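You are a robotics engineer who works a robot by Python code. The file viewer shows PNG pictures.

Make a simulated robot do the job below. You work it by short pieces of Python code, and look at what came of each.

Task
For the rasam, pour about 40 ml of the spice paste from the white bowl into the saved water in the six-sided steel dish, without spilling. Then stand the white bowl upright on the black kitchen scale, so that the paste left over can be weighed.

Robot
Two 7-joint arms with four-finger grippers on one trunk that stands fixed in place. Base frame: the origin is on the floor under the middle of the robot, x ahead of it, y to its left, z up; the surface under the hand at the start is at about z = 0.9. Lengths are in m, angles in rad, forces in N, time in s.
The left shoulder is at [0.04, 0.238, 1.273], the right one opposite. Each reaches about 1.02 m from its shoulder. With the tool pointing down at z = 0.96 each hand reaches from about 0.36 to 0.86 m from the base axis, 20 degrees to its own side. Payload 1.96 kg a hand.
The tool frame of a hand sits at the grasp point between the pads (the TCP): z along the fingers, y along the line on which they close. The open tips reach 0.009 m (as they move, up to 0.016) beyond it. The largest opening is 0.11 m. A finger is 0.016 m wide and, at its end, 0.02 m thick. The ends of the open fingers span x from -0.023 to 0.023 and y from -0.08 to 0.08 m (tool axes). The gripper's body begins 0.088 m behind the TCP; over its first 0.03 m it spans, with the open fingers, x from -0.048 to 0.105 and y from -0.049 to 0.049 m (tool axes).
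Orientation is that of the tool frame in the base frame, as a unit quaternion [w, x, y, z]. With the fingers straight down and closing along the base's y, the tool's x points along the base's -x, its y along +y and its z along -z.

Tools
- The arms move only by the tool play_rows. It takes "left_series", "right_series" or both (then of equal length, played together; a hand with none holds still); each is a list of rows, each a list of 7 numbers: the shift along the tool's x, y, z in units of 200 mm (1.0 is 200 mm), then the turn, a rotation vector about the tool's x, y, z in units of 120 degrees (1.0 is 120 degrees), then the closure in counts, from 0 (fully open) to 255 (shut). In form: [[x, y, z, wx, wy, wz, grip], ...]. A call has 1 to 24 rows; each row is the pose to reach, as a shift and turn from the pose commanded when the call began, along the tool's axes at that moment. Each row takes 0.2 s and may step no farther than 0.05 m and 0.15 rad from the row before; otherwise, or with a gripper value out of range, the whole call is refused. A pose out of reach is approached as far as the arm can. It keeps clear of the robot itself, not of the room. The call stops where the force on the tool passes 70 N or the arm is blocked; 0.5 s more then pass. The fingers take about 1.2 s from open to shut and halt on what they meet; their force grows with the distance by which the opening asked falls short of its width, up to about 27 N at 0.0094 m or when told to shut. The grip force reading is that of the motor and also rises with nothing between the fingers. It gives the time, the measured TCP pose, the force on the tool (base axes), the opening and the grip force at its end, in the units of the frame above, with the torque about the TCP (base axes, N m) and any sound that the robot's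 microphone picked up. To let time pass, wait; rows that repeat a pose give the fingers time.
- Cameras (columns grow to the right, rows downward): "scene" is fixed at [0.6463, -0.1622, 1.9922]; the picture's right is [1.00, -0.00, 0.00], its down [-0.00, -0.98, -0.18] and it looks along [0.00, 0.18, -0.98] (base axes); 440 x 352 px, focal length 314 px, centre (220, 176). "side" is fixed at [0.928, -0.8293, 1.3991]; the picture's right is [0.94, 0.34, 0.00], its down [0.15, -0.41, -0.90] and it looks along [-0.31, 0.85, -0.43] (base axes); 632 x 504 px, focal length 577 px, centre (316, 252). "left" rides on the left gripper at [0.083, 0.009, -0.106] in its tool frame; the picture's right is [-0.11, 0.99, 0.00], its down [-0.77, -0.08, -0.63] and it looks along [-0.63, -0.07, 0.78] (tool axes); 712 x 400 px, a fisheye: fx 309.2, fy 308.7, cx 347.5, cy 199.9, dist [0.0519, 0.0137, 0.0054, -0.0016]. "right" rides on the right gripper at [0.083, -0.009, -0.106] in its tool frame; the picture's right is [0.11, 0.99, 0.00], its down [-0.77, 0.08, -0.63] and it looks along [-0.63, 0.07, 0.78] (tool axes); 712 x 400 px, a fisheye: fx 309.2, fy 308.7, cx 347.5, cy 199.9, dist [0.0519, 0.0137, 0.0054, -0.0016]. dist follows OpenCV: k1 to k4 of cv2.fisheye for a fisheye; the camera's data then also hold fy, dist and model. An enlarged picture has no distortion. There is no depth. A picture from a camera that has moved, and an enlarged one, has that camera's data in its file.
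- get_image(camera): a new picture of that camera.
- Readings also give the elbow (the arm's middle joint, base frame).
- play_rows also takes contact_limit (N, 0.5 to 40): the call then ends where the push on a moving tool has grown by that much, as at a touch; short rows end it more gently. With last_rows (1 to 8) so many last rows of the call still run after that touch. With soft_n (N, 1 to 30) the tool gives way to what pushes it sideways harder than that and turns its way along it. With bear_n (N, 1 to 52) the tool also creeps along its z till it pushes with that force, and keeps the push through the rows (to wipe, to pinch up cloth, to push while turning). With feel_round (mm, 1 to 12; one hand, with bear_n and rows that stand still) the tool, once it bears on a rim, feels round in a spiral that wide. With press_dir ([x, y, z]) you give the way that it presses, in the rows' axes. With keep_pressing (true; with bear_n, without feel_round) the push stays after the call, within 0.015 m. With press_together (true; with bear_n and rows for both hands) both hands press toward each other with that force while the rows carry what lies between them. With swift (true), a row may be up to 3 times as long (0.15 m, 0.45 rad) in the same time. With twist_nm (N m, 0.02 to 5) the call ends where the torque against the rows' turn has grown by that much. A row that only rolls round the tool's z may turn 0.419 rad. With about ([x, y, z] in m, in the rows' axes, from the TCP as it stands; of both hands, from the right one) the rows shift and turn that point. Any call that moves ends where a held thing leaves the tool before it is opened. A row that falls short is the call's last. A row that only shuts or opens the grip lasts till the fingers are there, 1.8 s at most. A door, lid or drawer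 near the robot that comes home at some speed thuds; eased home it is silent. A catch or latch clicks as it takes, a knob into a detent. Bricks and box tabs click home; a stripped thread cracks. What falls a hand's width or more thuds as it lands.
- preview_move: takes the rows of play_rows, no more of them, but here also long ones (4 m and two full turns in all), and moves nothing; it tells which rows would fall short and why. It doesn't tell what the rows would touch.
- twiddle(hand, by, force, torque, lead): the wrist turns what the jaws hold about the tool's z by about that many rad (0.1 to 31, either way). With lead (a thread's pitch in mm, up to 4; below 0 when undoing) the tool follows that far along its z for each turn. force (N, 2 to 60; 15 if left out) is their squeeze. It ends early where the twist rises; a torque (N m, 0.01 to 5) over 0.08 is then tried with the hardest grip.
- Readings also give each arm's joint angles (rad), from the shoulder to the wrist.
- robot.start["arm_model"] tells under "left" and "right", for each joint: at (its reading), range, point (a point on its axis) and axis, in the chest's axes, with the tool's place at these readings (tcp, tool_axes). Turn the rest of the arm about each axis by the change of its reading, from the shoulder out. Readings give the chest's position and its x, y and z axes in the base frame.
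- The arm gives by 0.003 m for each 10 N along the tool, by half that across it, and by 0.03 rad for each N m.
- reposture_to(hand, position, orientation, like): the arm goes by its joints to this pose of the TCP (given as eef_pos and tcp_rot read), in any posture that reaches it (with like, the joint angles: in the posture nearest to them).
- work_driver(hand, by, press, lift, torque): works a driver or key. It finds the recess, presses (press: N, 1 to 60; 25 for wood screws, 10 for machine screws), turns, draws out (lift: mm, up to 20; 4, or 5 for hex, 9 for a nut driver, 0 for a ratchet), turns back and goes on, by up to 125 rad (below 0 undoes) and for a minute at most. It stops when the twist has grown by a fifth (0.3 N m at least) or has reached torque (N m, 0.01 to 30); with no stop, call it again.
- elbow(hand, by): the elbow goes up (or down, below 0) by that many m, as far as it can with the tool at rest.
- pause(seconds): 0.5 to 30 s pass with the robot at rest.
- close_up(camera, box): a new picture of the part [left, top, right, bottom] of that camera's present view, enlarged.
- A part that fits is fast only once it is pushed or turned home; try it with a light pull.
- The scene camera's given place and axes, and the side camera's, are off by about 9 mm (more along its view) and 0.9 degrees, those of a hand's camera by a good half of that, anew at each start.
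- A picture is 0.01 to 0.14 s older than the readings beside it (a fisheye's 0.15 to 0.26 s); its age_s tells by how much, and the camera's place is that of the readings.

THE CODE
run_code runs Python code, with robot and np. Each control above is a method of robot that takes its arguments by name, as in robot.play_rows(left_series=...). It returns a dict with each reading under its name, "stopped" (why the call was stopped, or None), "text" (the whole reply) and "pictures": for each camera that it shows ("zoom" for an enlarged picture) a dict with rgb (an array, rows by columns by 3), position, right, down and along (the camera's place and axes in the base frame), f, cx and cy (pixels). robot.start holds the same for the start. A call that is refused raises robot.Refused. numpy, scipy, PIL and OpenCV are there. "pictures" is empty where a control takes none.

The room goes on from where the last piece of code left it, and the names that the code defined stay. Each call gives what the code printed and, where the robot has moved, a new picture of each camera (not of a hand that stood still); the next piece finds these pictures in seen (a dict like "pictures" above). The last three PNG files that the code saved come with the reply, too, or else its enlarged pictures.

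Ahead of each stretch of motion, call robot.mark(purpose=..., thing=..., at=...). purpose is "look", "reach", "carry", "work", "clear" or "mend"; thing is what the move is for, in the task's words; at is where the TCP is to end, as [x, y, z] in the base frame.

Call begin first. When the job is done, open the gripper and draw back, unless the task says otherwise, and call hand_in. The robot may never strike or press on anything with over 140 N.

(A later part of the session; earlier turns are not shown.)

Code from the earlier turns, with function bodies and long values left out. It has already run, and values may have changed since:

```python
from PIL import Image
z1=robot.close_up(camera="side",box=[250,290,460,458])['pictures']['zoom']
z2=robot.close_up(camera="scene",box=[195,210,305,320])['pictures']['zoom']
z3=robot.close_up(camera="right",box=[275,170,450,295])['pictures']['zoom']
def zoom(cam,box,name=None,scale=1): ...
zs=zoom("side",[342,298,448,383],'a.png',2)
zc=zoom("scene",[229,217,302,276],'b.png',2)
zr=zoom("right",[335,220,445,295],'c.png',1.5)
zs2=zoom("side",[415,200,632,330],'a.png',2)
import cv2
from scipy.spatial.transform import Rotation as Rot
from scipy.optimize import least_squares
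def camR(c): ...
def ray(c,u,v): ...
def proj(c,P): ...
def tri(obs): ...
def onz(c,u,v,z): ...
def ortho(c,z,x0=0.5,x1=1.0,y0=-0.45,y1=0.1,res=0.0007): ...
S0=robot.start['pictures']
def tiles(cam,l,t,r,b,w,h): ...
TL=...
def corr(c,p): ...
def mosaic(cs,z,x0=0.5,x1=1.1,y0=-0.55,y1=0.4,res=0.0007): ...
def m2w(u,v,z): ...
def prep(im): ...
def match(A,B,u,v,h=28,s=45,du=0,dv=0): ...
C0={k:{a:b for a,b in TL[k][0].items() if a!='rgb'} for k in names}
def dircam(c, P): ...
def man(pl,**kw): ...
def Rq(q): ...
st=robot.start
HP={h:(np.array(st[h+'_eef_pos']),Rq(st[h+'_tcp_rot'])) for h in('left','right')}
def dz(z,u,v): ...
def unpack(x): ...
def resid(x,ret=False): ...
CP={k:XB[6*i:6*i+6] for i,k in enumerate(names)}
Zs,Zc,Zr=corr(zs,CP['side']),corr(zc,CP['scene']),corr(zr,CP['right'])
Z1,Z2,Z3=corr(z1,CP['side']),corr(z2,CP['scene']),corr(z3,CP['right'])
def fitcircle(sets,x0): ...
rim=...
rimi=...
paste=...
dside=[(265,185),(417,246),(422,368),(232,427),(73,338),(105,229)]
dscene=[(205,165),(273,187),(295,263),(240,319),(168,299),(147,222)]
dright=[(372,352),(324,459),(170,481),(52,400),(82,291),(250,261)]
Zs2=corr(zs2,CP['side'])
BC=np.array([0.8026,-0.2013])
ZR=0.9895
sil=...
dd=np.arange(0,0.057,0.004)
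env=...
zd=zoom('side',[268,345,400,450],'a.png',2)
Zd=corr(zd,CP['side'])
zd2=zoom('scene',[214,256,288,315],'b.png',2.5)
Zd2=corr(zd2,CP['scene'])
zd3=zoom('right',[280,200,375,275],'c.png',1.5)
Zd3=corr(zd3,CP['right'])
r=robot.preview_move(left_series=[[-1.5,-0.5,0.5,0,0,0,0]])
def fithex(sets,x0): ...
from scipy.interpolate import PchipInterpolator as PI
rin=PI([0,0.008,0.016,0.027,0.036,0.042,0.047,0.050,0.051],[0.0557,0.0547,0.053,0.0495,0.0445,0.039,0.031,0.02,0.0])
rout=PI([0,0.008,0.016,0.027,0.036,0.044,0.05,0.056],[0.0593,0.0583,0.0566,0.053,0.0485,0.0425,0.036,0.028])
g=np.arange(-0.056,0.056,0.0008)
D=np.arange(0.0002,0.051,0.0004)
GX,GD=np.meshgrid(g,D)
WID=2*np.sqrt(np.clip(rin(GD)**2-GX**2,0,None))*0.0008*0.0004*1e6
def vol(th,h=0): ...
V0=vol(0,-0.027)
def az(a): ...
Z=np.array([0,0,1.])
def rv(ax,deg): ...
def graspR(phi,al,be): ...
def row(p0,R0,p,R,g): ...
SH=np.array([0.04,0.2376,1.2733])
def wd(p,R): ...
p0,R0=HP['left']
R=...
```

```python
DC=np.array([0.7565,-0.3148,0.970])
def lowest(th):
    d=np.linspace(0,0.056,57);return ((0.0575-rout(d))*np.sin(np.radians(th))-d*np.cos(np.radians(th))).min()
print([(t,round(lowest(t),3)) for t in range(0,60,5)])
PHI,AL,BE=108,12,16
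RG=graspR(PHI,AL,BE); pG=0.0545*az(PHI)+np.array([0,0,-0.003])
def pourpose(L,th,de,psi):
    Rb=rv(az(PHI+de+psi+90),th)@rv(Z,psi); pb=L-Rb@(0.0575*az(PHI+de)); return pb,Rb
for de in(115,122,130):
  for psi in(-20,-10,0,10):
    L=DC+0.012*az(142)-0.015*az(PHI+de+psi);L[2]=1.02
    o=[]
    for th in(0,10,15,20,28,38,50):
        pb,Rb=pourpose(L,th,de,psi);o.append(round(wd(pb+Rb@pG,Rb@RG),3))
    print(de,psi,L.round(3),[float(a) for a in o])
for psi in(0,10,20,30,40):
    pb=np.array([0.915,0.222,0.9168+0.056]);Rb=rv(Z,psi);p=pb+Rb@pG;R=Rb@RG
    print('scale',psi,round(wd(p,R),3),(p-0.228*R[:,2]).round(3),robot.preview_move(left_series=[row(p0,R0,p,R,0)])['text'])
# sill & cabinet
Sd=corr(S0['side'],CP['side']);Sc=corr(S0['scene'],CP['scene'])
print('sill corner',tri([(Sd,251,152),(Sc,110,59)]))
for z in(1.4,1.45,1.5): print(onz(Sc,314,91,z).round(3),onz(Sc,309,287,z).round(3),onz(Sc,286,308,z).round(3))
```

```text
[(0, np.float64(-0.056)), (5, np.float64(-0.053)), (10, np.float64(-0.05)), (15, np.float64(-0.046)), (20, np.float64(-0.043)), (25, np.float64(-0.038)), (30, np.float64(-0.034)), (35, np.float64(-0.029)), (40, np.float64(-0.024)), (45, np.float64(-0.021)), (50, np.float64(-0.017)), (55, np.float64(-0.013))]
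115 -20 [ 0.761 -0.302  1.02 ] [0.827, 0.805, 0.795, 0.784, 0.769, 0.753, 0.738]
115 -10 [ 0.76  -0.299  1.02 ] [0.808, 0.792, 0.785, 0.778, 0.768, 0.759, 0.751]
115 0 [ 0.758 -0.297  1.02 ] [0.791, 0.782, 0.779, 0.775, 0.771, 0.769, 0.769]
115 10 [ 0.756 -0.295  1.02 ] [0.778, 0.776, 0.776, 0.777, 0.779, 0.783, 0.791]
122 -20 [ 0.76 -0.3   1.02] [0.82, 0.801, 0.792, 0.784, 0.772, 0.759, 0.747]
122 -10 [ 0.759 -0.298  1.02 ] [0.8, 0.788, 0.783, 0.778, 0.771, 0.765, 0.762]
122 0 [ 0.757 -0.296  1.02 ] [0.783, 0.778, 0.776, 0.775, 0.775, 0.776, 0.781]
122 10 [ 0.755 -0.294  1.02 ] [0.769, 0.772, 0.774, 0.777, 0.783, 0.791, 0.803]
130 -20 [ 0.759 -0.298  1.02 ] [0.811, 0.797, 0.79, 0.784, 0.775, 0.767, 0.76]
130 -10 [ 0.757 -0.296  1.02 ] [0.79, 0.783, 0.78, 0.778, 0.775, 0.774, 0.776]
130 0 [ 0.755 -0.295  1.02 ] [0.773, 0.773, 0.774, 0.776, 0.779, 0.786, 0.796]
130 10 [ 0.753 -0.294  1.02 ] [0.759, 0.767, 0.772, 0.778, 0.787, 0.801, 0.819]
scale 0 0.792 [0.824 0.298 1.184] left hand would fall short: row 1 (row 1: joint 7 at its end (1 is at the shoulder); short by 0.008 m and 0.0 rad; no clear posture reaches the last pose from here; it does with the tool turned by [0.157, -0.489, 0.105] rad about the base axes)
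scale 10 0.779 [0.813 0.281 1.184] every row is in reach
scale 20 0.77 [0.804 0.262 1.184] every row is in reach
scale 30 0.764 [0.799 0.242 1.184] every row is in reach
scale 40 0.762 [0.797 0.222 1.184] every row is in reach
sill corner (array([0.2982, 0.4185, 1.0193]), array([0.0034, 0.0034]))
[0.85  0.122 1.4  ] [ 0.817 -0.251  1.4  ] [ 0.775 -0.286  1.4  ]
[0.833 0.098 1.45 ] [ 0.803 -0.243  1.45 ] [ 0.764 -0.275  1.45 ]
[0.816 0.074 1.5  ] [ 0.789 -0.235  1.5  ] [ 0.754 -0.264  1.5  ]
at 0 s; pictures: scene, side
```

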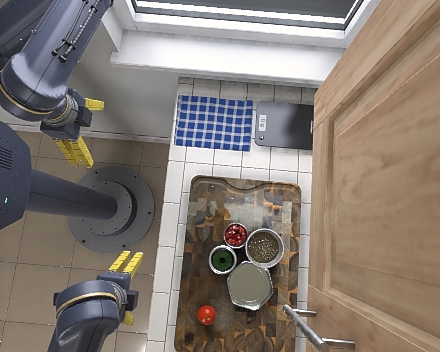

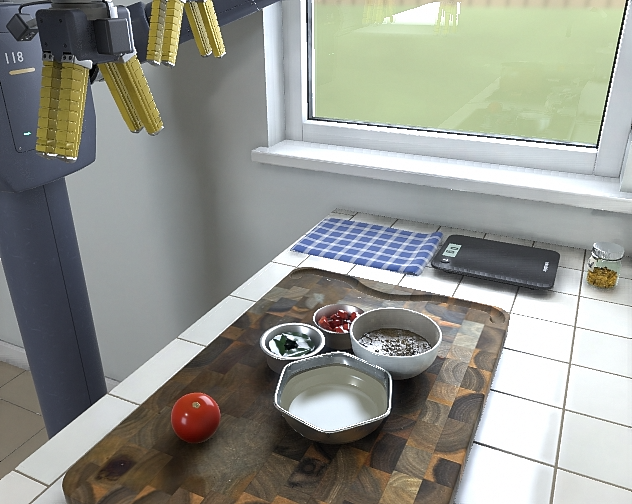

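```python
AM=robot.start['arm_model']['left'];CH=np.array(st['chest position'])
Aat=np.array(AM['at']);Ap=np.array(AM['point']);Aa=np.array(AM['axis']);Aa/=np.linalg.norm(Aa,axis=1)[:,None];RNG=np.array(AM['range'])
TA=np.array(AM['tool_axes']).T
def fk(q):
    R=np.eye(3);t=np.zeros(3);P=[]
    for i in range(7):
        P.append(R@Ap[i]+t+CH)
        Ri=Rot.from_rotvec(Aa[i]*(q[i]-Aat[i])).as_matrix()
        t=t+R@(Ap[i]-Ri@Ap[i]);R=R@Ri
    return R@np.array(AM['tcp'])+t+CH,R@TA,np.array(P)
def swivel(P):
    n=P[5]-P[1];n/=np.linalg.norm(n);e=P[3]-P[1];e-=n*(e@n);up=Z-n*n[2];up/=np.linalg.norm(up);l=np.cross(up,n)
    return np.degrees(np.arctan2(e@up,e@l))
def ik(p,R,q0,sw=None):
    def f(q):
        a,B,P=fk(q);r=np.r_[(a-p)*1000,Rot.from_matrix(B@R.T).as_rotvec()*300,(q-q0)*0.3]
        return r if sw is None else np.r_[r,swivel(P)-sw]
    s=least_squares(f,q0);return s.x,np.linalg.norm(s.fun[:6])
def path(pa,Ra,pb,Rb,n):
    w=Rot.from_matrix(Rb@Ra.T).as_rotvec()
    return [(pa+(pb-pa)*s,Rot.from_rotvec(w*s).as_matrix()@Ra) for s in np.linspace(0,1,n+1)[1:]]
q0=np.array(st['left_joint angles']);print(swivel(fk(q0)[2]))
PHI,AL,BE=108,12,18;RG=graspR(PHI,AL,BE)
B0=np.r_[BC,ZR]
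keys=[('pre',B0+pG-0.08*RG[:,2],RG),('grasp',B0+pG,RG),('lift',B0+pG+0.045*Z,RG)]
for th in(20,30,40,50,20):
    pb,Rb=pourpose(np.array([0.758,-0.298,1.018]),th,120,-3);keys.append((f'p{th}',pb+Rb@pG,Rb@RG))
Rb=rv(Z,30);keys.append(('scale',np.array([0.915,0.222,0.973])+Rb@pG,Rb@RG))
for sw in(None,0,30,60,-40):
    print('sw',sw);q=q0.copy();pa,Ra=p0,R0
    for nm,p,R in keys:
        for pp,RR in path(pa,Ra,p,R,8): q,e=ik(pp,RR,q,sw)
        pa,Ra=p,R;P=fk(q)[2];print('  ',nm,q.round(2),round(e,1),P[3].round(2),round(swivel(P)),round(wd(p,R),3))
print(robot.preview_move(left_series=[row(p0,R0,p,R,0) for _,p,R in keys])['text'])
```

```text
-3.586958080930214
sw None
   pre [ 1.54 -0.1  -1.51  0.95 -2.38  1.6  -2.19] 0.0 [0.48 0.16 1.26] -4 0.731
   grasp [ 1.44 -0.2  -1.51  0.69 -2.38  1.46 -2.28] 0.0 [0.46 0.12 1.22] -7 0.763
   lift [ 1.5  -0.19 -1.5   0.72 -2.36  1.52 -2.29] 0.0 [0.47 0.12 1.25] -6 0.76
   p20 [ 1.54 -0.4  -1.68  0.58 -2.53  1.51 -2.25] 0.0 [0.43 0.03 1.26] 5 0.773
   p30 [ 1.56 -0.44 -1.79  0.62 -2.63  1.57 -2.2 ] 0.0 [0.43 0.02 1.26] 12 0.769
   p40 [ 1.58 -0.49 -1.91  0.63 -2.72  1.63 -2.17] 0.0 [0.42 0.   1.26] 19 0.768
   p50 [ 1.58 -0.55 -2.02  0.62 -2.8   1.69 -2.16] 0.0 [ 0.4  -0.02  1.26] 26 0.77
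   p20 [ 1.54 -0.4  -1.68  0.58 -2.54  1.51 -2.25] 0.0 [0.43 0.03 1.26] 5 0.773
   scale [ 1.42  0.31 -1.48  0.72 -2.36  1.43 -2.21] 0.0 [0.47 0.34 1.21] -5 0.759
sw 0
   pre [ 1.57 -0.1  -1.57  0.95 -2.31  1.56 -2.17] 0.0 [0.48 0.16 1.27] 0 0.731
   grasp [ 1.47 -0.2  -1.62  0.69 -2.25  1.4  -2.24] 0.0 [0.47 0.12 1.23] 0 0.763
   lift [ 1.53 -0.19 -1.59  0.72 -2.25  1.47 -2.26] 0.0 [0.47 0.12 1.26] 0 0.76
   p20 [ 1.51 -0.4  -1.61  0.58 -2.63  1.54 -2.28] 0.0 [0.43 0.03 1.25] 0 0.773
   p30 [ 1.5  -0.43 -1.62  0.62 -2.85  1.64 -2.28] 0.0 [0.43 0.02 1.24] 0 0.769
   p40 [ 1.48 -0.47 -1.64  0.63 -3.06  1.73 -2.3 ] 0.0 [0.42 0.01 1.24] 0 0.768
   p50 [ 1.45 -0.51 -1.66  0.62 -3.26  1.81 -2.33] 0.0 [ 0.41 -0.01  1.22] 0 0.77
   p20 [ 1.51 -0.4  -1.61  0.58 -2.63  1.54 -2.28] 0.0 [0.43 0.03 1.25] 0 0.773
   scale [ 1.45  0.31 -1.57  0.72 -2.27  1.39 -2.19] 0.0 [0.47 0.34 1.22] 0 0.759
sw 30
   pre [ 1.77 -0.15 -2.03  0.95 -1.74  1.23 -2.03] 0.0 [0.47 0.14 1.35] 30 0.731
   grasp [ 1.63 -0.24 -2.09  0.69 -1.68  1.16 -2.15] 0.0 [0.46 0.1  1.28] 30 0.763
   lift [ 1.69 -0.23 -2.06  0.72 -1.68  1.22 -2.17] 0.0 [0.46 0.11 1.31] 30 0.76
   p20 [ 1.65 -0.43 -2.06  0.58 -2.08  1.35 -2.15] 0.0 [0.43 0.02 1.29] 30 0.773
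   p30 [ 1.65 -0.47 -2.06  0.62 -2.3   1.45 -2.1 ] 0.0 [0.42 0.01 1.29] 30 0.769
   p40 [ 1.63 -0.51 -2.07  0.63 -2.52  1.55 -2.1 ] 0.0 [ 0.41 -0.    1.28] 30 0.768
   p50 [ 1.6  -0.55 -2.09  0.62 -2.72  1.66 -2.13] 0.0 [ 0.4  -0.02  1.27] 30 0.77
   p20 [ 1.65 -0.43 -2.06  0.58 -2.08  1.35 -2.15] 0.0 [0.43 0.02 1.29] 30 0.773
   scale [ 1.61  0.27 -2.12  0.72 -1.71  1.14 -2.09] 0.0 [0.47 0.33 1.27] 30 0.759
sw 60
   pre [ 1.94 -0.28 -2.47  0.95 -1.11  0.94 -2.08] 0.0 [0.44 0.1  1.4 ] 60 0.731
   grasp [ 1.74 -0.35 -2.55  0.69 -1.06  0.95 -2.2 ] 0.0 [0.45 0.07 1.32] 60 0.763
   lift [ 1.82 -0.33 -2.52  0.72 -1.06  1.   -2.22] 0.0 [0.45 0.07 1.35] 60 0.76
   p20 [ 1.76 -0.52 -2.52  0.58 -1.5   1.15 -2.1 ] 0.0 [0.41 0.   1.32] 60 0.773
   p30 [ 1.77 -0.56 -2.51  0.62 -1.74  1.23 -2.01] 0.0 [ 0.4  -0.01  1.32] 60 0.769
   p40 [ 1.76 -0.6  -2.51  0.63 -1.96  1.33 -1.97] 0.0 [ 0.39 -0.03  1.31] 60 0.768
   p50 [ 1.72 -0.65 -2.52  0.62 -2.16  1.45 -1.97] 0.0 [ 0.38 -0.04  1.3 ] 60 0.77
   p20 [ 1.76 -0.52 -2.52  0.58 -1.5   1.15 -2.1 ] 0.0 [0.41 0.   1.32] 60 0.773
   scale [ 1.73  0.15 -2.64  0.72 -1.08  0.91 -2.14] 0.0 [0.48 0.29 1.31] 60 0.759
sw -40
   pre [ 1.3  -0.18 -0.97  0.95 -3.07  1.97 -2.54] 0.0 [0.46 0.13 1.18] -40 0.731
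   grasp [ 1.27 -0.25 -1.    0.69 -2.97  1.68 -2.5 ] 0.0 [0.45 0.1  1.17] -40 0.763
   lift [ 1.32 -0.25 -0.97  0.72 -2.99  1.77 -2.54] 0.0 [0.45 0.1  1.19] -40 0.76
   p20 [ 1.33 -0.45 -1.    0.58 -3.33  1.72 -2.53] 0.0 [0.42 0.02 1.2 ] -40 0.773
   p30 [ 1.3  -0.47 -1.03  0.62 -3.54  1.78 -2.55] 0.0 [0.41 0.01 1.19] -40 0.769
   p40 [ 1.27 -0.51 -1.06  0.63 -3.74  1.83 -2.57] 0.0 [ 0.4  -0.    1.18] -40 0.768
   p50 [ 1.24 -0.55 -1.09  0.62 -3.93  1.85 -2.58] 0.0 [ 0.39 -0.02  1.17] -40 0.77
   p20 [ 1.33 -0.45 -1.    0.58 -3.33  1.72 -2.53] 0.0 [0.42 0.02 1.2 ] -40 0.773
   scale [ 1.24  0.24 -0.85  0.72 -2.98  1.68 -2.46] 0.0 [0.46 0.32 1.15] -40 0.759
left hand would fall short: row 5, 6, 7, 8 (row 5: joint 2 at its end (1 is at the shoulder); short by 0.013 m and 0.157 rad; another posture of the arm reaches the last pose)
at 0 s; pictures: scene, side
```

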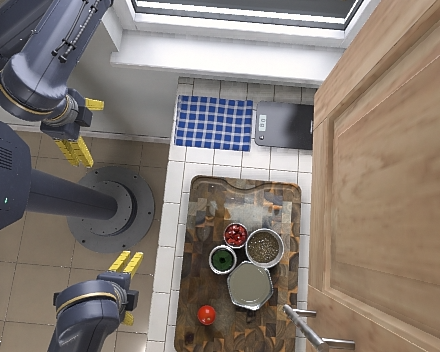

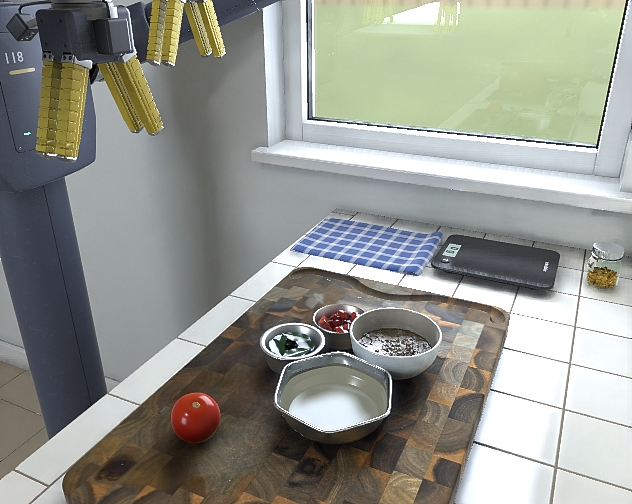

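```python
def q2est(p,R):
    w=p-0.2278*R[:,2]-SH;d=np.linalg.norm(w)
    a=np.arccos(np.clip((0.4438**2+d*d-0.345**2)/(2*0.4438*d),-1,1))
    return np.arcsin(w[1]/d)+a+0.07,d
out=[]
for be in(10,14,18,22,26):
  RG=graspR(PHI,AL,be);best={}
  for de in(90,105,120,135,180,-150,-135,-120,-105,-90):
    for psi in range(-60,130,5):
        L=DC+0.014*az(130)-0.012*az(PHI+de+psi);L[2]=1.018
        o=np.array([q2est(pb+Rb@pG,Rb@RG) for pb,Rb in[pourpose(L,th,de,psi) for th in(22,30,38,46)]])
        sc=min((o[:,0].min()+0.40)/0.1,(0.788-o[:,1].max())/0.025)
        if de not in best or sc>best[de][0]: best[de]=(round(sc,2),psi,o[:,0].round(2),o[:,1].round(3))
  for de,v in best.items(): print(be,de,*v)
```

```text
10 90 -0.29 0 [-0.43 -0.37 -0.35 -0.34] [0.78  0.764 0.751 0.741]
10 105 -0.47 0 [-0.45 -0.42 -0.42 -0.43] [0.781 0.772 0.764 0.758]
10 120 -1.07 -10 [-0.51 -0.45 -0.45 -0.46] [0.788 0.78  0.773 0.768]
10 135 -1.31 -40 [-0.5  -0.53 -0.47 -0.4 ] [0.82  0.801 0.784 0.769]
10 180 -2.66 -55 [-0.49 -0.54 -0.58 -0.62] [0.854 0.852 0.852 0.852]
10 -150 -3.59 90 [-0.68 -0.64 -0.59 -0.55] [0.872 0.872 0.874 0.878]
10 -135 -2.68 70 [-0.66 -0.62 -0.58 -0.53] [0.838 0.842 0.848 0.855]
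10 -120 -2.29 45 [-0.63 -0.59 -0.55 -0.51] [0.807 0.818 0.831 0.845]
10 -105 -1.99 30 [-0.6  -0.56 -0.52 -0.48] [0.794 0.806 0.819 0.833]
10 -90 -1.4 20 [-0.54 -0.54 -0.5  -0.46] [0.788 0.797 0.808 0.819]
14 90 0.09 -10 [-0.39 -0.33 -0.29 -0.27] [0.776 0.758 0.742 0.73 ]
14 105 0.01 -10 [-0.4  -0.36 -0.34 -0.34] [0.776 0.763 0.751 0.741]
14 120 -0.19 -15 [-0.42 -0.39 -0.39 -0.39] [0.78  0.77  0.761 0.755]
14 135 -0.83 -20 [-0.47 -0.45 -0.46 -0.48] [0.786 0.78  0.776 0.773]
14 180 -2.22 -55 [-0.49 -0.53 -0.58 -0.62] [0.839 0.837 0.836 0.837]
14 -150 -4.11 90 [-0.69 -0.64 -0.6  -0.56] [0.886 0.886 0.888 0.891]
14 -135 -2.94 75 [-0.68 -0.64 -0.6  -0.55] [0.856 0.857 0.858 0.862]
14 -120 -2.48 45 [-0.65 -0.61 -0.56 -0.52] [0.811 0.822 0.834 0.848]
14 -105 -2.08 25 [-0.61 -0.57 -0.53 -0.49] [0.792 0.806 0.822 0.839]
14 -90 -1.45 15 [-0.49 -0.54 -0.51 -0.47] [0.784 0.796 0.809 0.823]
18 90 0.43 -15 [-0.36 -0.3  -0.26 -0.24] [0.77  0.752 0.737 0.725]
18 105 0.41 -15 [-0.36 -0.32 -0.3  -0.3 ] [0.77  0.755 0.742 0.732]
18 120 0.33 -20 [-0.37 -0.34 -0.34 -0.34] [0.773 0.761 0.75  0.742]
18 135 0.0 -25 [-0.39 -0.38 -0.38 -0.4 ] [0.778 0.769 0.762 0.757]
18 180 -2.12 -60 [-0.48 -0.52 -0.57 -0.61] [0.832 0.826 0.822 0.819]
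18 -150 -3.97 -60 [-0.48 -0.52 -0.56 -0.6 ] [0.842 0.856 0.871 0.887]
18 -135 -3.36 75 [-0.69 -0.65 -0.61 -0.56] [0.868 0.868 0.869 0.872]
18 -120 -2.66 40 [-0.66 -0.62 -0.58 -0.54] [0.81  0.823 0.838 0.855]
18 -105 -2.17 20 [-0.56 -0.58 -0.54 -0.5 ] [0.787 0.804 0.823 0.842]
18 -90 -1.52 10 [-0.45 -0.55 -0.51 -0.48] [0.779 0.793 0.809 0.826]
22 90 0.73 -20 [-0.33 -0.27 -0.24 -0.22] [0.765 0.747 0.732 0.721]
22 105 0.76 -20 [-0.32 -0.29 -0.27 -0.26] [0.763 0.748 0.735 0.725]
22 120 0.75 -25 [-0.32 -0.3  -0.29 -0.29] [0.766 0.752 0.741 0.731]
22 135 0.63 -30 [-0.34 -0.32 -0.32 -0.33] [0.77  0.759 0.75  0.743]
22 180 -2.07 -60 [-0.48 -0.52 -0.56 -0.61] [0.817 0.811 0.807 0.804]
22 -150 -3.34 -60 [-0.48 -0.52 -0.56 -0.6 ] [0.827 0.84  0.855 0.872]
22 -135 -3.78 75 [-0.71 -0.66 -0.62 -0.58] [0.88  0.879 0.88  0.882]
22 -120 -2.77 40 [-0.68 -0.64 -0.59 -0.55] [0.813 0.826 0.84  0.857]
22 -105 -2.04 20 [-0.55 -0.6  -0.56 -0.52] [0.785 0.801 0.819 0.839]
22 -90 -1.32 10 [-0.44 -0.52 -0.53 -0.49] [0.774 0.788 0.803 0.82 ]
26 90 1.0 -25 [-0.3  -0.25 -0.22 -0.2 ] [0.76  0.743 0.73  0.72 ]
26 105 1.07 -25 [-0.29 -0.26 -0.24 -0.22] [0.758 0.742 0.729 0.72 ]
26 120 1.11 -30 [-0.29 -0.26 -0.25 -0.24] [0.76  0.745 0.733 0.723]
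26 135 0.99 -35 [-0.29 -0.28 -0.27 -0.28] [0.763 0.751 0.74  0.731]
26 180 -2.02 -60 [-0.47 -0.51 -0.56 -0.6 ] [0.803 0.797 0.793 0.79 ]
26 -150 -2.71 -60 [-0.47 -0.52 -0.56 -0.6 ] [0.812 0.825 0.839 0.856]
26 -135 -3.85 -30 [-0.39 -0.55 -0.57 -0.58] [0.778 0.812 0.848 0.884]
26 -120 -2.88 35 [-0.69 -0.65 -0.61 -0.57] [0.808 0.824 0.841 0.86 ]
26 -105 -2.06 15 [-0.49 -0.61 -0.57 -0.53] [0.777 0.797 0.817 0.839]
26 -90 -1.39 5 [-0.4  -0.46 -0.54 -0.5 ] [0.766 0.782 0.8   0.819]
at 0 s; pictures: none, as the robot has not moved
```

```python
PHI,AL,BE=106,12,21;RG=graspR(PHI,AL,BE)
# tip centre 16 mm under the rim, mid contact (8 mm deep) centred on azimuth PHI
mid=0.0539*az(PHI)-0.008*Z
tipc=mid+RG[:,2]*(0.008/-RG[2,2]); pG=tipc-0.016*RG[:,2];print(pG,pG@az(PHI),pG@az(PHI+90))
DE,PSI=122,-22
def Lz(th): return 0.970-lowest(th)+0.011
LXY=(DC+0.012*az(125)-0.012*az(PHI+DE+PSI))[:2];print(LXY)
def plan(off=np.zeros(3)):
    keys=[('pre',B0+pG-0.08*RG[:,2],RG),('grasp',B0+pG,RG),('lift',B0+pG+0.045*Z,RG)]
    for th in(20,26,32,38,44,50,38,20):
        pb,Rb=pourpose(np.r_[LXY,Lz(th)]+off,th,DE,PSI);keys.append((f'p{th}',pb+Rb@pG,Rb@RG))
    keys.append(('lift',B0+pG+0.05*Z,RG))
    Rb=rv(Z,28);keys.append(('scale',np.array([0.915,0.222,0.973])+Rb@pG,Rb@RG));return keys
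keys=plan();q=q0.copy();pa,Ra=p0,R0
body=np.array([[x,y,z] for x,z in((0.105,-0.088),(0.125,-0.125)) for y in(-0.049,0.049)])
for nm,p,R in keys:
    for pp,RR in path(pa,Ra,p,R,6): q,e=ik(pp,RR,q,5)
    pa,Ra=p,R;P=fk(q)[2];b=p+body@R.T
    print(nm,p.round(3),q.round(2),P[3].round(2),P[5].round(2),round(wd(p,R),3),b[b[:,2].argmin()].round(3))
for off in([0,0,0],[-0.02,0,0],[-0.04,0,0],[0,-0.015,0],[0.015,0,0],[0,0,0.02]):
    print(off,robot.preview_move(left_series=[row(p0,R0,p,R,255) for _,p,R in plan(np.array(off))])['text'])
```

```text
[-0.01773804  0.05244765 -0.00138913] 0.055305184066438196 0.0025943689053216285
[ 0.76040261 -0.29970972]
pre [ 0.753 -0.142  1.061] [ 1.6  -0.08 -1.65  1.03 -2.27  1.5  -2.09] [0.48 0.17 1.28] [ 0.66 -0.12  1.27] 0.719 [ 0.613 -0.123  1.095]
grasp [ 0.785 -0.149  0.988] [ 1.5  -0.17 -1.7   0.78 -2.22  1.34 -2.17] [0.47 0.13 1.24] [ 0.69 -0.13  1.2 ] 0.754 [ 0.645 -0.13   1.021]
lift [ 0.785 -0.149  1.033] [ 1.56 -0.16 -1.67  0.8  -2.22  1.41 -2.19] [0.47 0.13 1.27] [ 0.69 -0.13  1.24] 0.751 [ 0.645 -0.13   1.066]
p20 [ 0.811 -0.221  1.051] [ 1.54 -0.34 -1.68  0.61 -2.37  1.24 -2.5 ] [0.45 0.06 1.26] [ 0.67 -0.2   1.23] 0.77 [ 0.682 -0.154  1.055]
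p26 [ 0.808 -0.223  1.054] [ 1.53 -0.32 -1.69  0.72 -2.54  1.27 -2.41] [0.45 0.07 1.25] [ 0.65 -0.21  1.22] 0.76 [ 0.666 -0.252  1.045]
p32 [ 0.804 -0.225  1.057] [ 1.52 -0.31 -1.7   0.79 -2.71  1.32 -2.34] [0.45 0.07 1.25] [ 0.63 -0.22  1.21] 0.752 [ 0.664 -0.253  1.033]
p38 [ 0.8   -0.227  1.058] [ 1.5  -0.31 -1.71  0.85 -2.86  1.37 -2.29] [0.45 0.07 1.24] [ 0.62 -0.23  1.19] 0.744 [ 0.662 -0.254  1.02 ]
p44 [ 0.795 -0.229  1.06 ] [ 1.48 -0.31 -1.73  0.9  -3.01  1.43 -2.27] [0.45 0.07 1.23] [ 0.6  -0.23  1.18] 0.739 [ 0.661 -0.254  1.008]
p50 [ 0.789 -0.232  1.062] [ 1.46 -0.32 -1.75  0.93 -3.16  1.49 -2.25] [0.45 0.07 1.22] [ 0.58 -0.24  1.16] 0.734 [ 0.619 -0.251  0.995]
p38 [ 0.8   -0.227  1.058] [ 1.5  -0.31 -1.71  0.85 -2.86  1.37 -2.29] [0.45 0.07 1.24] [ 0.62 -0.23  1.19] 0.744 [ 0.662 -0.254  1.02 ]
p20 [ 0.811 -0.221  1.051] [ 1.54 -0.34 -1.68  0.61 -2.37  1.24 -2.5 ] [0.45 0.06 1.26] [ 0.67 -0.2   1.23] 0.77 [ 0.682 -0.154  1.055]
lift [ 0.785 -0.149  1.038] [ 1.57 -0.16 -1.67  0.8  -2.22  1.42 -2.2 ] [0.47 0.13 1.27] [ 0.69 -0.13  1.25] 0.75 [ 0.645 -0.13   1.071]
scale [0.875 0.26  0.972] [ 1.48  0.34 -1.66  0.8  -2.22  1.32 -2.15] [0.47 0.36 1.23] [0.79 0.24 1.18] 0.751 [0.742 0.211 1.005]
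[0, 0, 0] every row is in reach
[-0.02, 0, 0] every row is in reach
[-0.04, 0, 0] every row is in reach
[0, -0.015, 0] every row is in reach
[0.015, 0, 0] every row is in reach
[0, 0, 0.02] every row is in reach
at 0 s; pictures: scene, side
```

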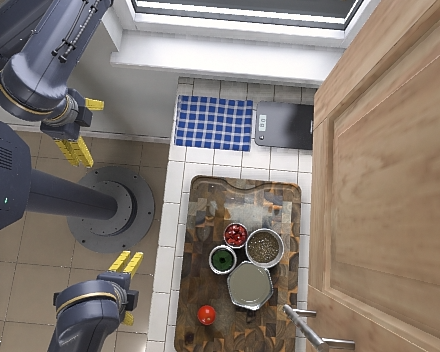

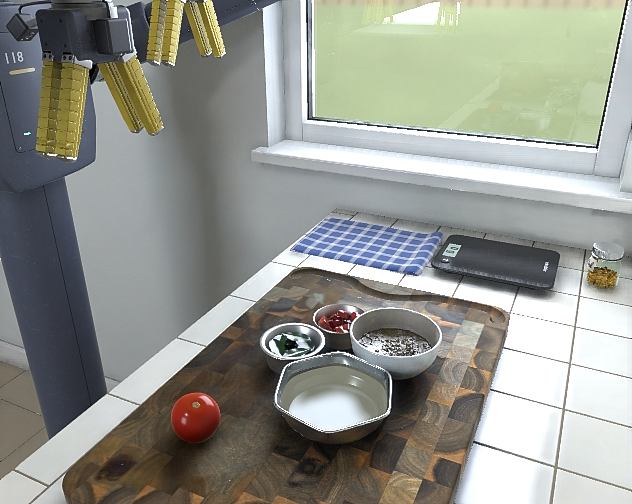

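```python
def ease(n): s=np.linspace(0,1,n+1)[1:];return 0.5-0.5*np.cos(np.pi*s)
def bez(P,s):
    P=[np.array(a,float) for a in P]
    while len(P)>1: P=[a+(b-a)*s for a,b in zip(P,P[1:])]
    return P[0]
def slerp(Ra,Rb,s): return Rot.from_rotvec(Rot.from_matrix(Rb@Ra.T).as_rotvec()*s).as_matrix()@Ra
UP=rv(az(PHI+90),AL)@Z
PRE=B0+pG+0.055*UP
way=[(bez([p0,p0+[0.13,-0.11,-0.05],PRE+[-0.08,0.04,0.09],PRE],s),slerp(R0,RG,s)) for s in ease(20)]
q=q0.copy();pa=p0
for p,R in way:
    q,e=ik(p,R,q);P=fk(q)[2];print(p.round(3),round(np.linalg.norm(p-pa),3),P[3].round(3),P[5].round(3));pa=p
print(robot.preview_move(left_series=[row(p0,R0,p,R,170) for p,R in way])['text'])
```

```text
[0.36  0.073 1.285] 0.003 [0.423 0.402 1.426] [0.359 0.074 1.513]
[0.367 0.067 1.282] 0.01 [0.425 0.397 1.425] [0.365 0.068 1.51 ]
[0.379 0.057 1.277] 0.016 [0.429 0.391 1.423] [0.375 0.06  1.505]
[0.396 0.045 1.27 ] 0.023 [0.433 0.382 1.42 ] [0.388 0.049 1.498]
[0.419 0.03  1.261] 0.029 [0.439 0.371 1.415] [0.406 0.035 1.488]
[0.446 0.013 1.249] 0.034 [0.445 0.358 1.408] [0.428 0.021 1.476]
[ 0.478 -0.005  1.234] 0.039 [0.452 0.344 1.399] [0.454 0.005 1.461]
[ 0.513 -0.023  1.218] 0.043 [0.459 0.329 1.388] [ 0.482 -0.011  1.443]
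[ 0.55  -0.041  1.199] 0.045 [0.466 0.311 1.374] [ 0.513 -0.027  1.423]
[ 0.588 -0.058  1.179] 0.046 [0.472 0.293 1.359] [ 0.543 -0.042  1.402]
[ 0.625 -0.073  1.158] 0.045 [0.477 0.273 1.343] [ 0.573 -0.056  1.379]
[ 0.66  -0.087  1.137] 0.043 [0.481 0.253 1.326] [ 0.6   -0.069  1.357]
[ 0.691 -0.1    1.117] 0.039 [0.482 0.233 1.31 ] [ 0.625 -0.081  1.335]
[ 0.717 -0.11   1.099] 0.034 [0.483 0.213 1.295] [ 0.645 -0.091  1.314]
[ 0.739 -0.119  1.082] 0.029 [0.482 0.196 1.282] [ 0.661 -0.099  1.295]
[ 0.755 -0.126  1.068] 0.023 [0.48  0.18  1.271] [ 0.673 -0.106  1.28 ]
[ 0.767 -0.131  1.057] 0.017 [0.478 0.168 1.262] [ 0.682 -0.111  1.267]
[ 0.776 -0.135  1.049] 0.012 [0.476 0.158 1.256] [ 0.687 -0.115  1.257]
[ 0.78  -0.137  1.044] 0.007 [0.475 0.153 1.252] [ 0.69  -0.117  1.252]
[ 0.782 -0.138  1.042] 0.002 [0.475 0.151 1.251] [ 0.691 -0.118  1.25 ]
every row is in reach
at 0 s; pictures: scene, side
```

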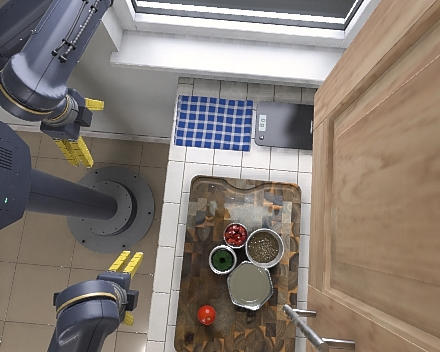

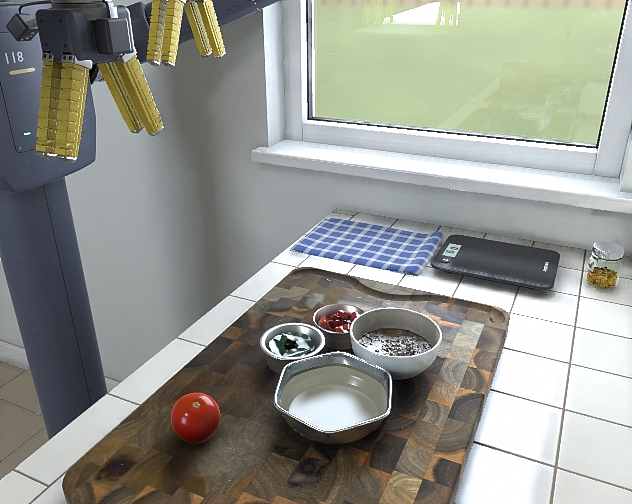

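```python
CMD=[p0.copy(),R0.copy()];LOG=[]
def play(way,grip,**kw):
    g=np.broadcast_to(grip,len(way))
    rows=[row(CMD[0],CMD[1],p,R,float(gg)) for (p,R),gg in zip(way,g)]
    r=robot.play_rows(left_series=[[float(a) for a in x] for x in rows],**kw)
    pm,Rm=np.array(r['left_eef_pos']),Rq(r['left_tcp_rot'])
    if r['stopped']: CMD[:]=[pm,Rm]
    else: CMD[:]=[way[-1][0].copy(),way[-1][1].copy()]
    LOG.append(r);print(r['text'])
    print('err mm',((pm-way[-1][0])*1000).round(1),'deg',np.degrees(Rot.from_matrix(Rm@way[-1][1].T).as_rotvec()).round(2))
    return r
robot.mark(purpose="reach",thing="white bowl",at=[float(a) for a in (B0+pG).round(3)])
r=play(way,np.round(np.clip(np.linspace(-20,200,20),0,172)))
```

```text
time: 4.3
left_eef_pos: [0.7817, -0.1397, 1.0411]
left_tcp_rot: [0.193, -0.157, 0.966, -0.074]
left_ft_force: [0.0, 0.2, 0.3]
left_wrist_torque: [0.06, 0.0, 0.01]
left_grip_width: 0.0376
left_finger_force: 3.3
left_joint angles: [1.518, -0.131, -1.529, 0.853, -2.389, 1.522, -2.238]
left_elbow: [0.4768, 0.146, 1.2524]
right_eef_pos: [0.4508, -0.2758, 1.2329]
right_tcp_rot: [0.0, 0.061, 0.998, 0.001]
right_ft_force: [0.2, -0.3, -0.1]
right_wrist_torque: [0.01, 0.0, 0.0]
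right_grip_width: 0.1099
right_finger_force: 0.1
right_joint angles: [1.939, 0.948, -1.491, 2.112, -1.974, 2.222, -2.595]
right_elbow: [0.3063, -0.5761, 1.3768]
left joints allow a turn about the tool's z of: [0.873, -5.411]
chest position: [0.0002, -0.0009, 1.2733]
chest axes: [[1.0, 0.0, 0.0], [0.0, 1.0, 0.0002], [0.0, -0.0002, 1.0]]
err mm [-0.  -1.8 -0.8] deg [0.23 0.16 0.27]
at 4 s; pictures: scene, left, side
```

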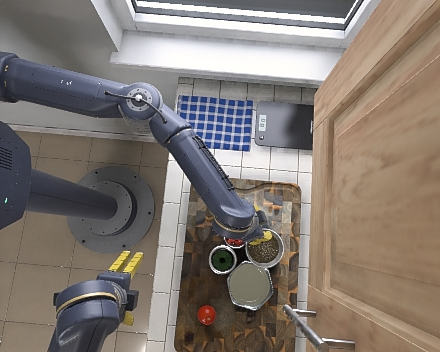

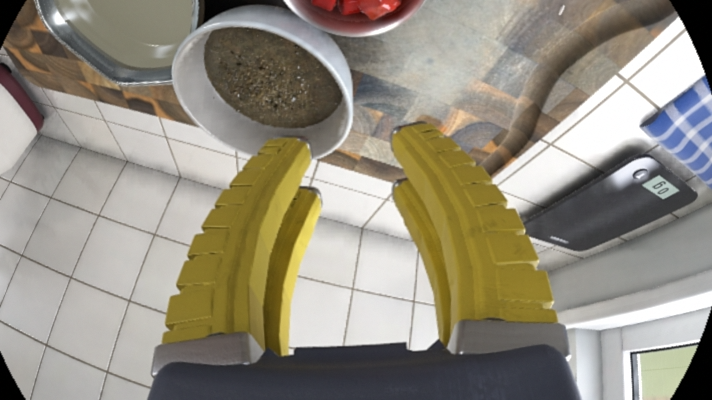

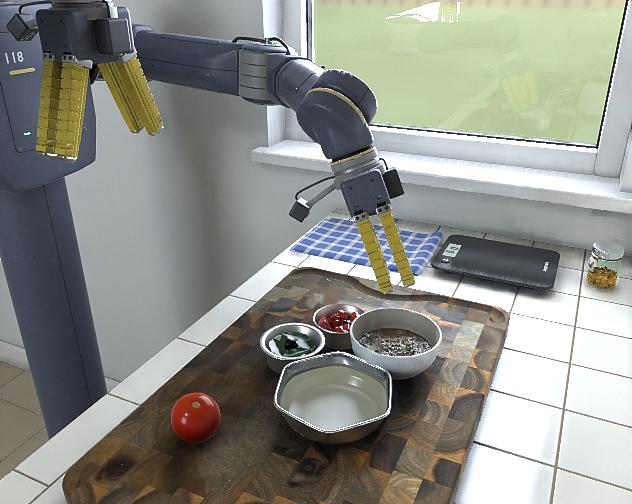

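```python
pm1,Rm1=np.array(r['left_eef_pos']),Rq(r['left_tcp_rot'])
def corrL(c,Rm):
    T=Rm@R0.T; return corr(c,np.r_[T@CP['left'][:3],T@CP['left'][3:]])
def draw(c,curves,name,s=1):
    im=cv2.resize(c['rgb'],None,fx=s,fy=s,interpolation=cv2.INTER_CUBIC).copy()
    for P,col in curves:
        for u,v in proj(c,P)*s:
            if abs(u)<5000 and abs(v)<5000: cv2.circle(im,(int(round(u-0.5)),int(round(v-0.5))),2,col,-1)
    Image.fromarray(im).save(name)
def circ(c,rad,R=np.eye(3),n=72): return np.array([c+R@(rad*az(a)) for a in np.linspace(0,360,n,endpoint=False)])
l1=zoom('left',[165,0,375,190]);L1=corrL(l1,Rm1)
l2=zoom('left',[160,100,560,380]);L2=corrL(l2,Rm1)
s1=zoom('side',[280,150,480,310]);S1=corr(s1,CP['side'])
pads=np.array([[x,y,z] for x in(-0.023,-0.007,0.007,0.023) for y in(-0.0188,0.0188) for z in(0.016,0.008,0,-0.008,-0.016)])
cur=[(circ(B0,0.0593),(255,0,0)),(circ(B0-0.027*Z,0.0495),(0,255,0)),(pm1+pads@Rm1.T,(255,0,255))]
draw(L1,cur,'a.png',1.5);draw(L2,cur,'b.png',1.5);draw(S1,cur,'c.png',2)
```

```text
at 4 s; pictures: a.png, b.png, c.png
```

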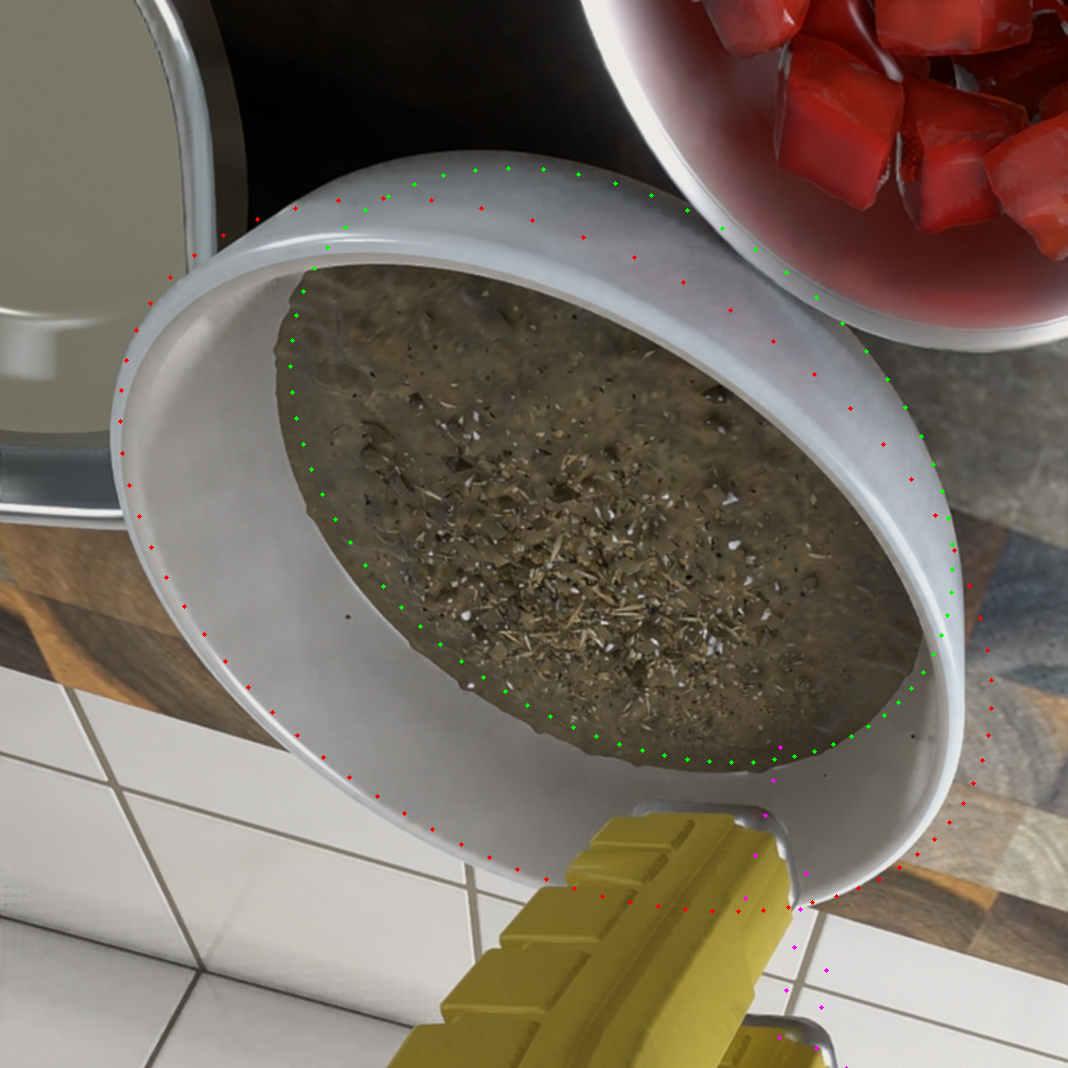

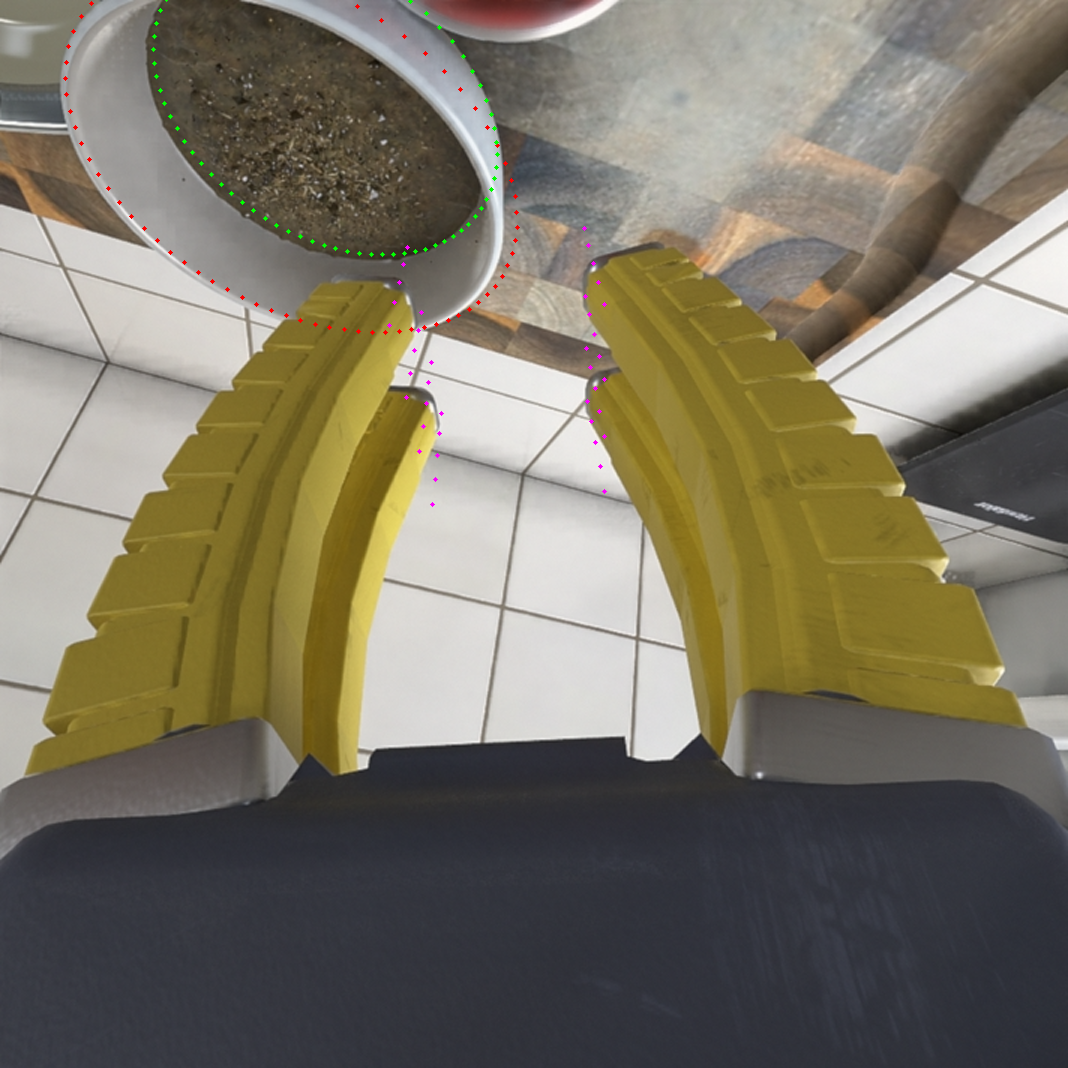

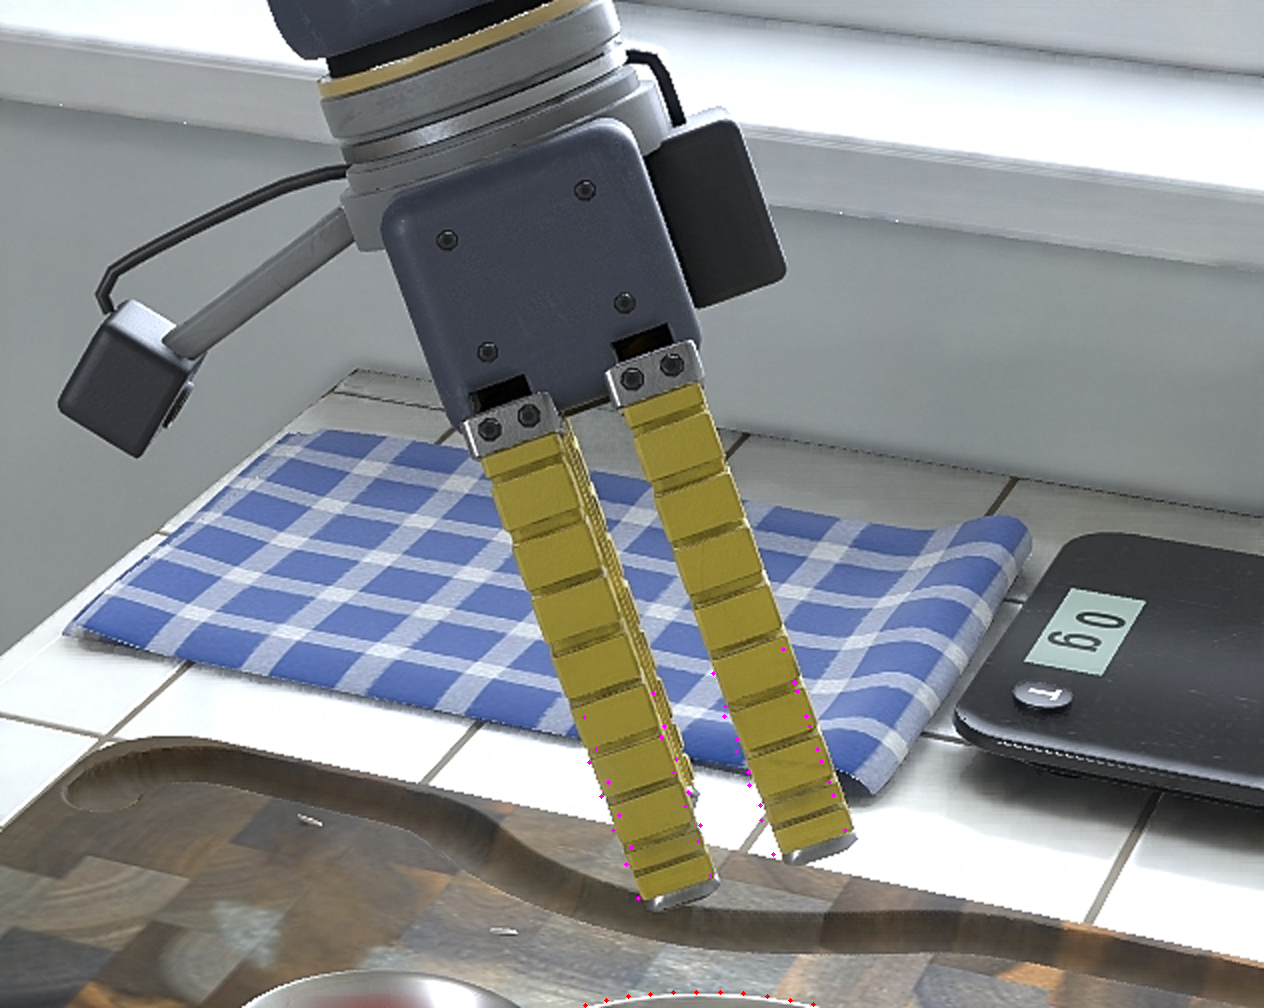

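```python
TL['left2']=tiles('left',30,0,660,250,180,180)
C0['left2']={a:b for a,b in TL['left2'][0].items() if a!='rgb'}
L2c=corrL(C0['left2'],Rm1)
def mosaic2(cs,z,**kw):
    return mosaic(cs,z,**kw)
Ma=mosaic([corrL(c,Rm1) for c in TL['left2']],0.9336)
Mb=mosaic([corr(c,CP['left']) for c in TL['left']],0.9336)
Mc=mosaic([corr(c,CP['right']) for c in TL['right']],0.9336)
Md=mosaic([corr(c,CP['scene']) for c in TL['scene']],0.9336)
Pa,Pb,Pc,Pd=map(prep,(Ma,Mb,Mc,Md))
new=[];vis=Ma.copy()
for v in range(580,1200,24):
    for u in range(200,620,24):
        if u>645-(v-580)*0.093-45: continue
        if any(np.hypot(u-a,v-b)<rr+26 for a,b,rr in[(308,803,60),(432,859,100),(520,860,100),(366,1021,112),(246,910,66)]): continue
        m=match(Pd,Pa,u,v,h=22,s=14)
        if not m or m[2]<0.65: continue
        ob={'scene':dircam(corr(C0['scene'],CP['scene']),m2w(u,v,0.9336)),'left2':dircam(L2c,m2w(m[0],m[1],0.9336))}
        for k,PP in(('left',Pb),('right',Pc)):
            mm=match(Pd,PP,u,v,h=22,s=5)
            if mm and mm[2]>0.7: ob[k]=dircam(corr(C0[k],CP[k]),m2w(mm[0],mm[1],0.9336))
        new.append(('board',ob));cv2.line(vis,(u,v),(int(u+3*(m[0]-u)),int(v+3*(m[1]-v))),(255,0,0),2)
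print(len(new))
Image.fromarray(np.hstack([vis,Mb])).save('a.png')
```

```text
76
at 4 s; pictures: a.png
```

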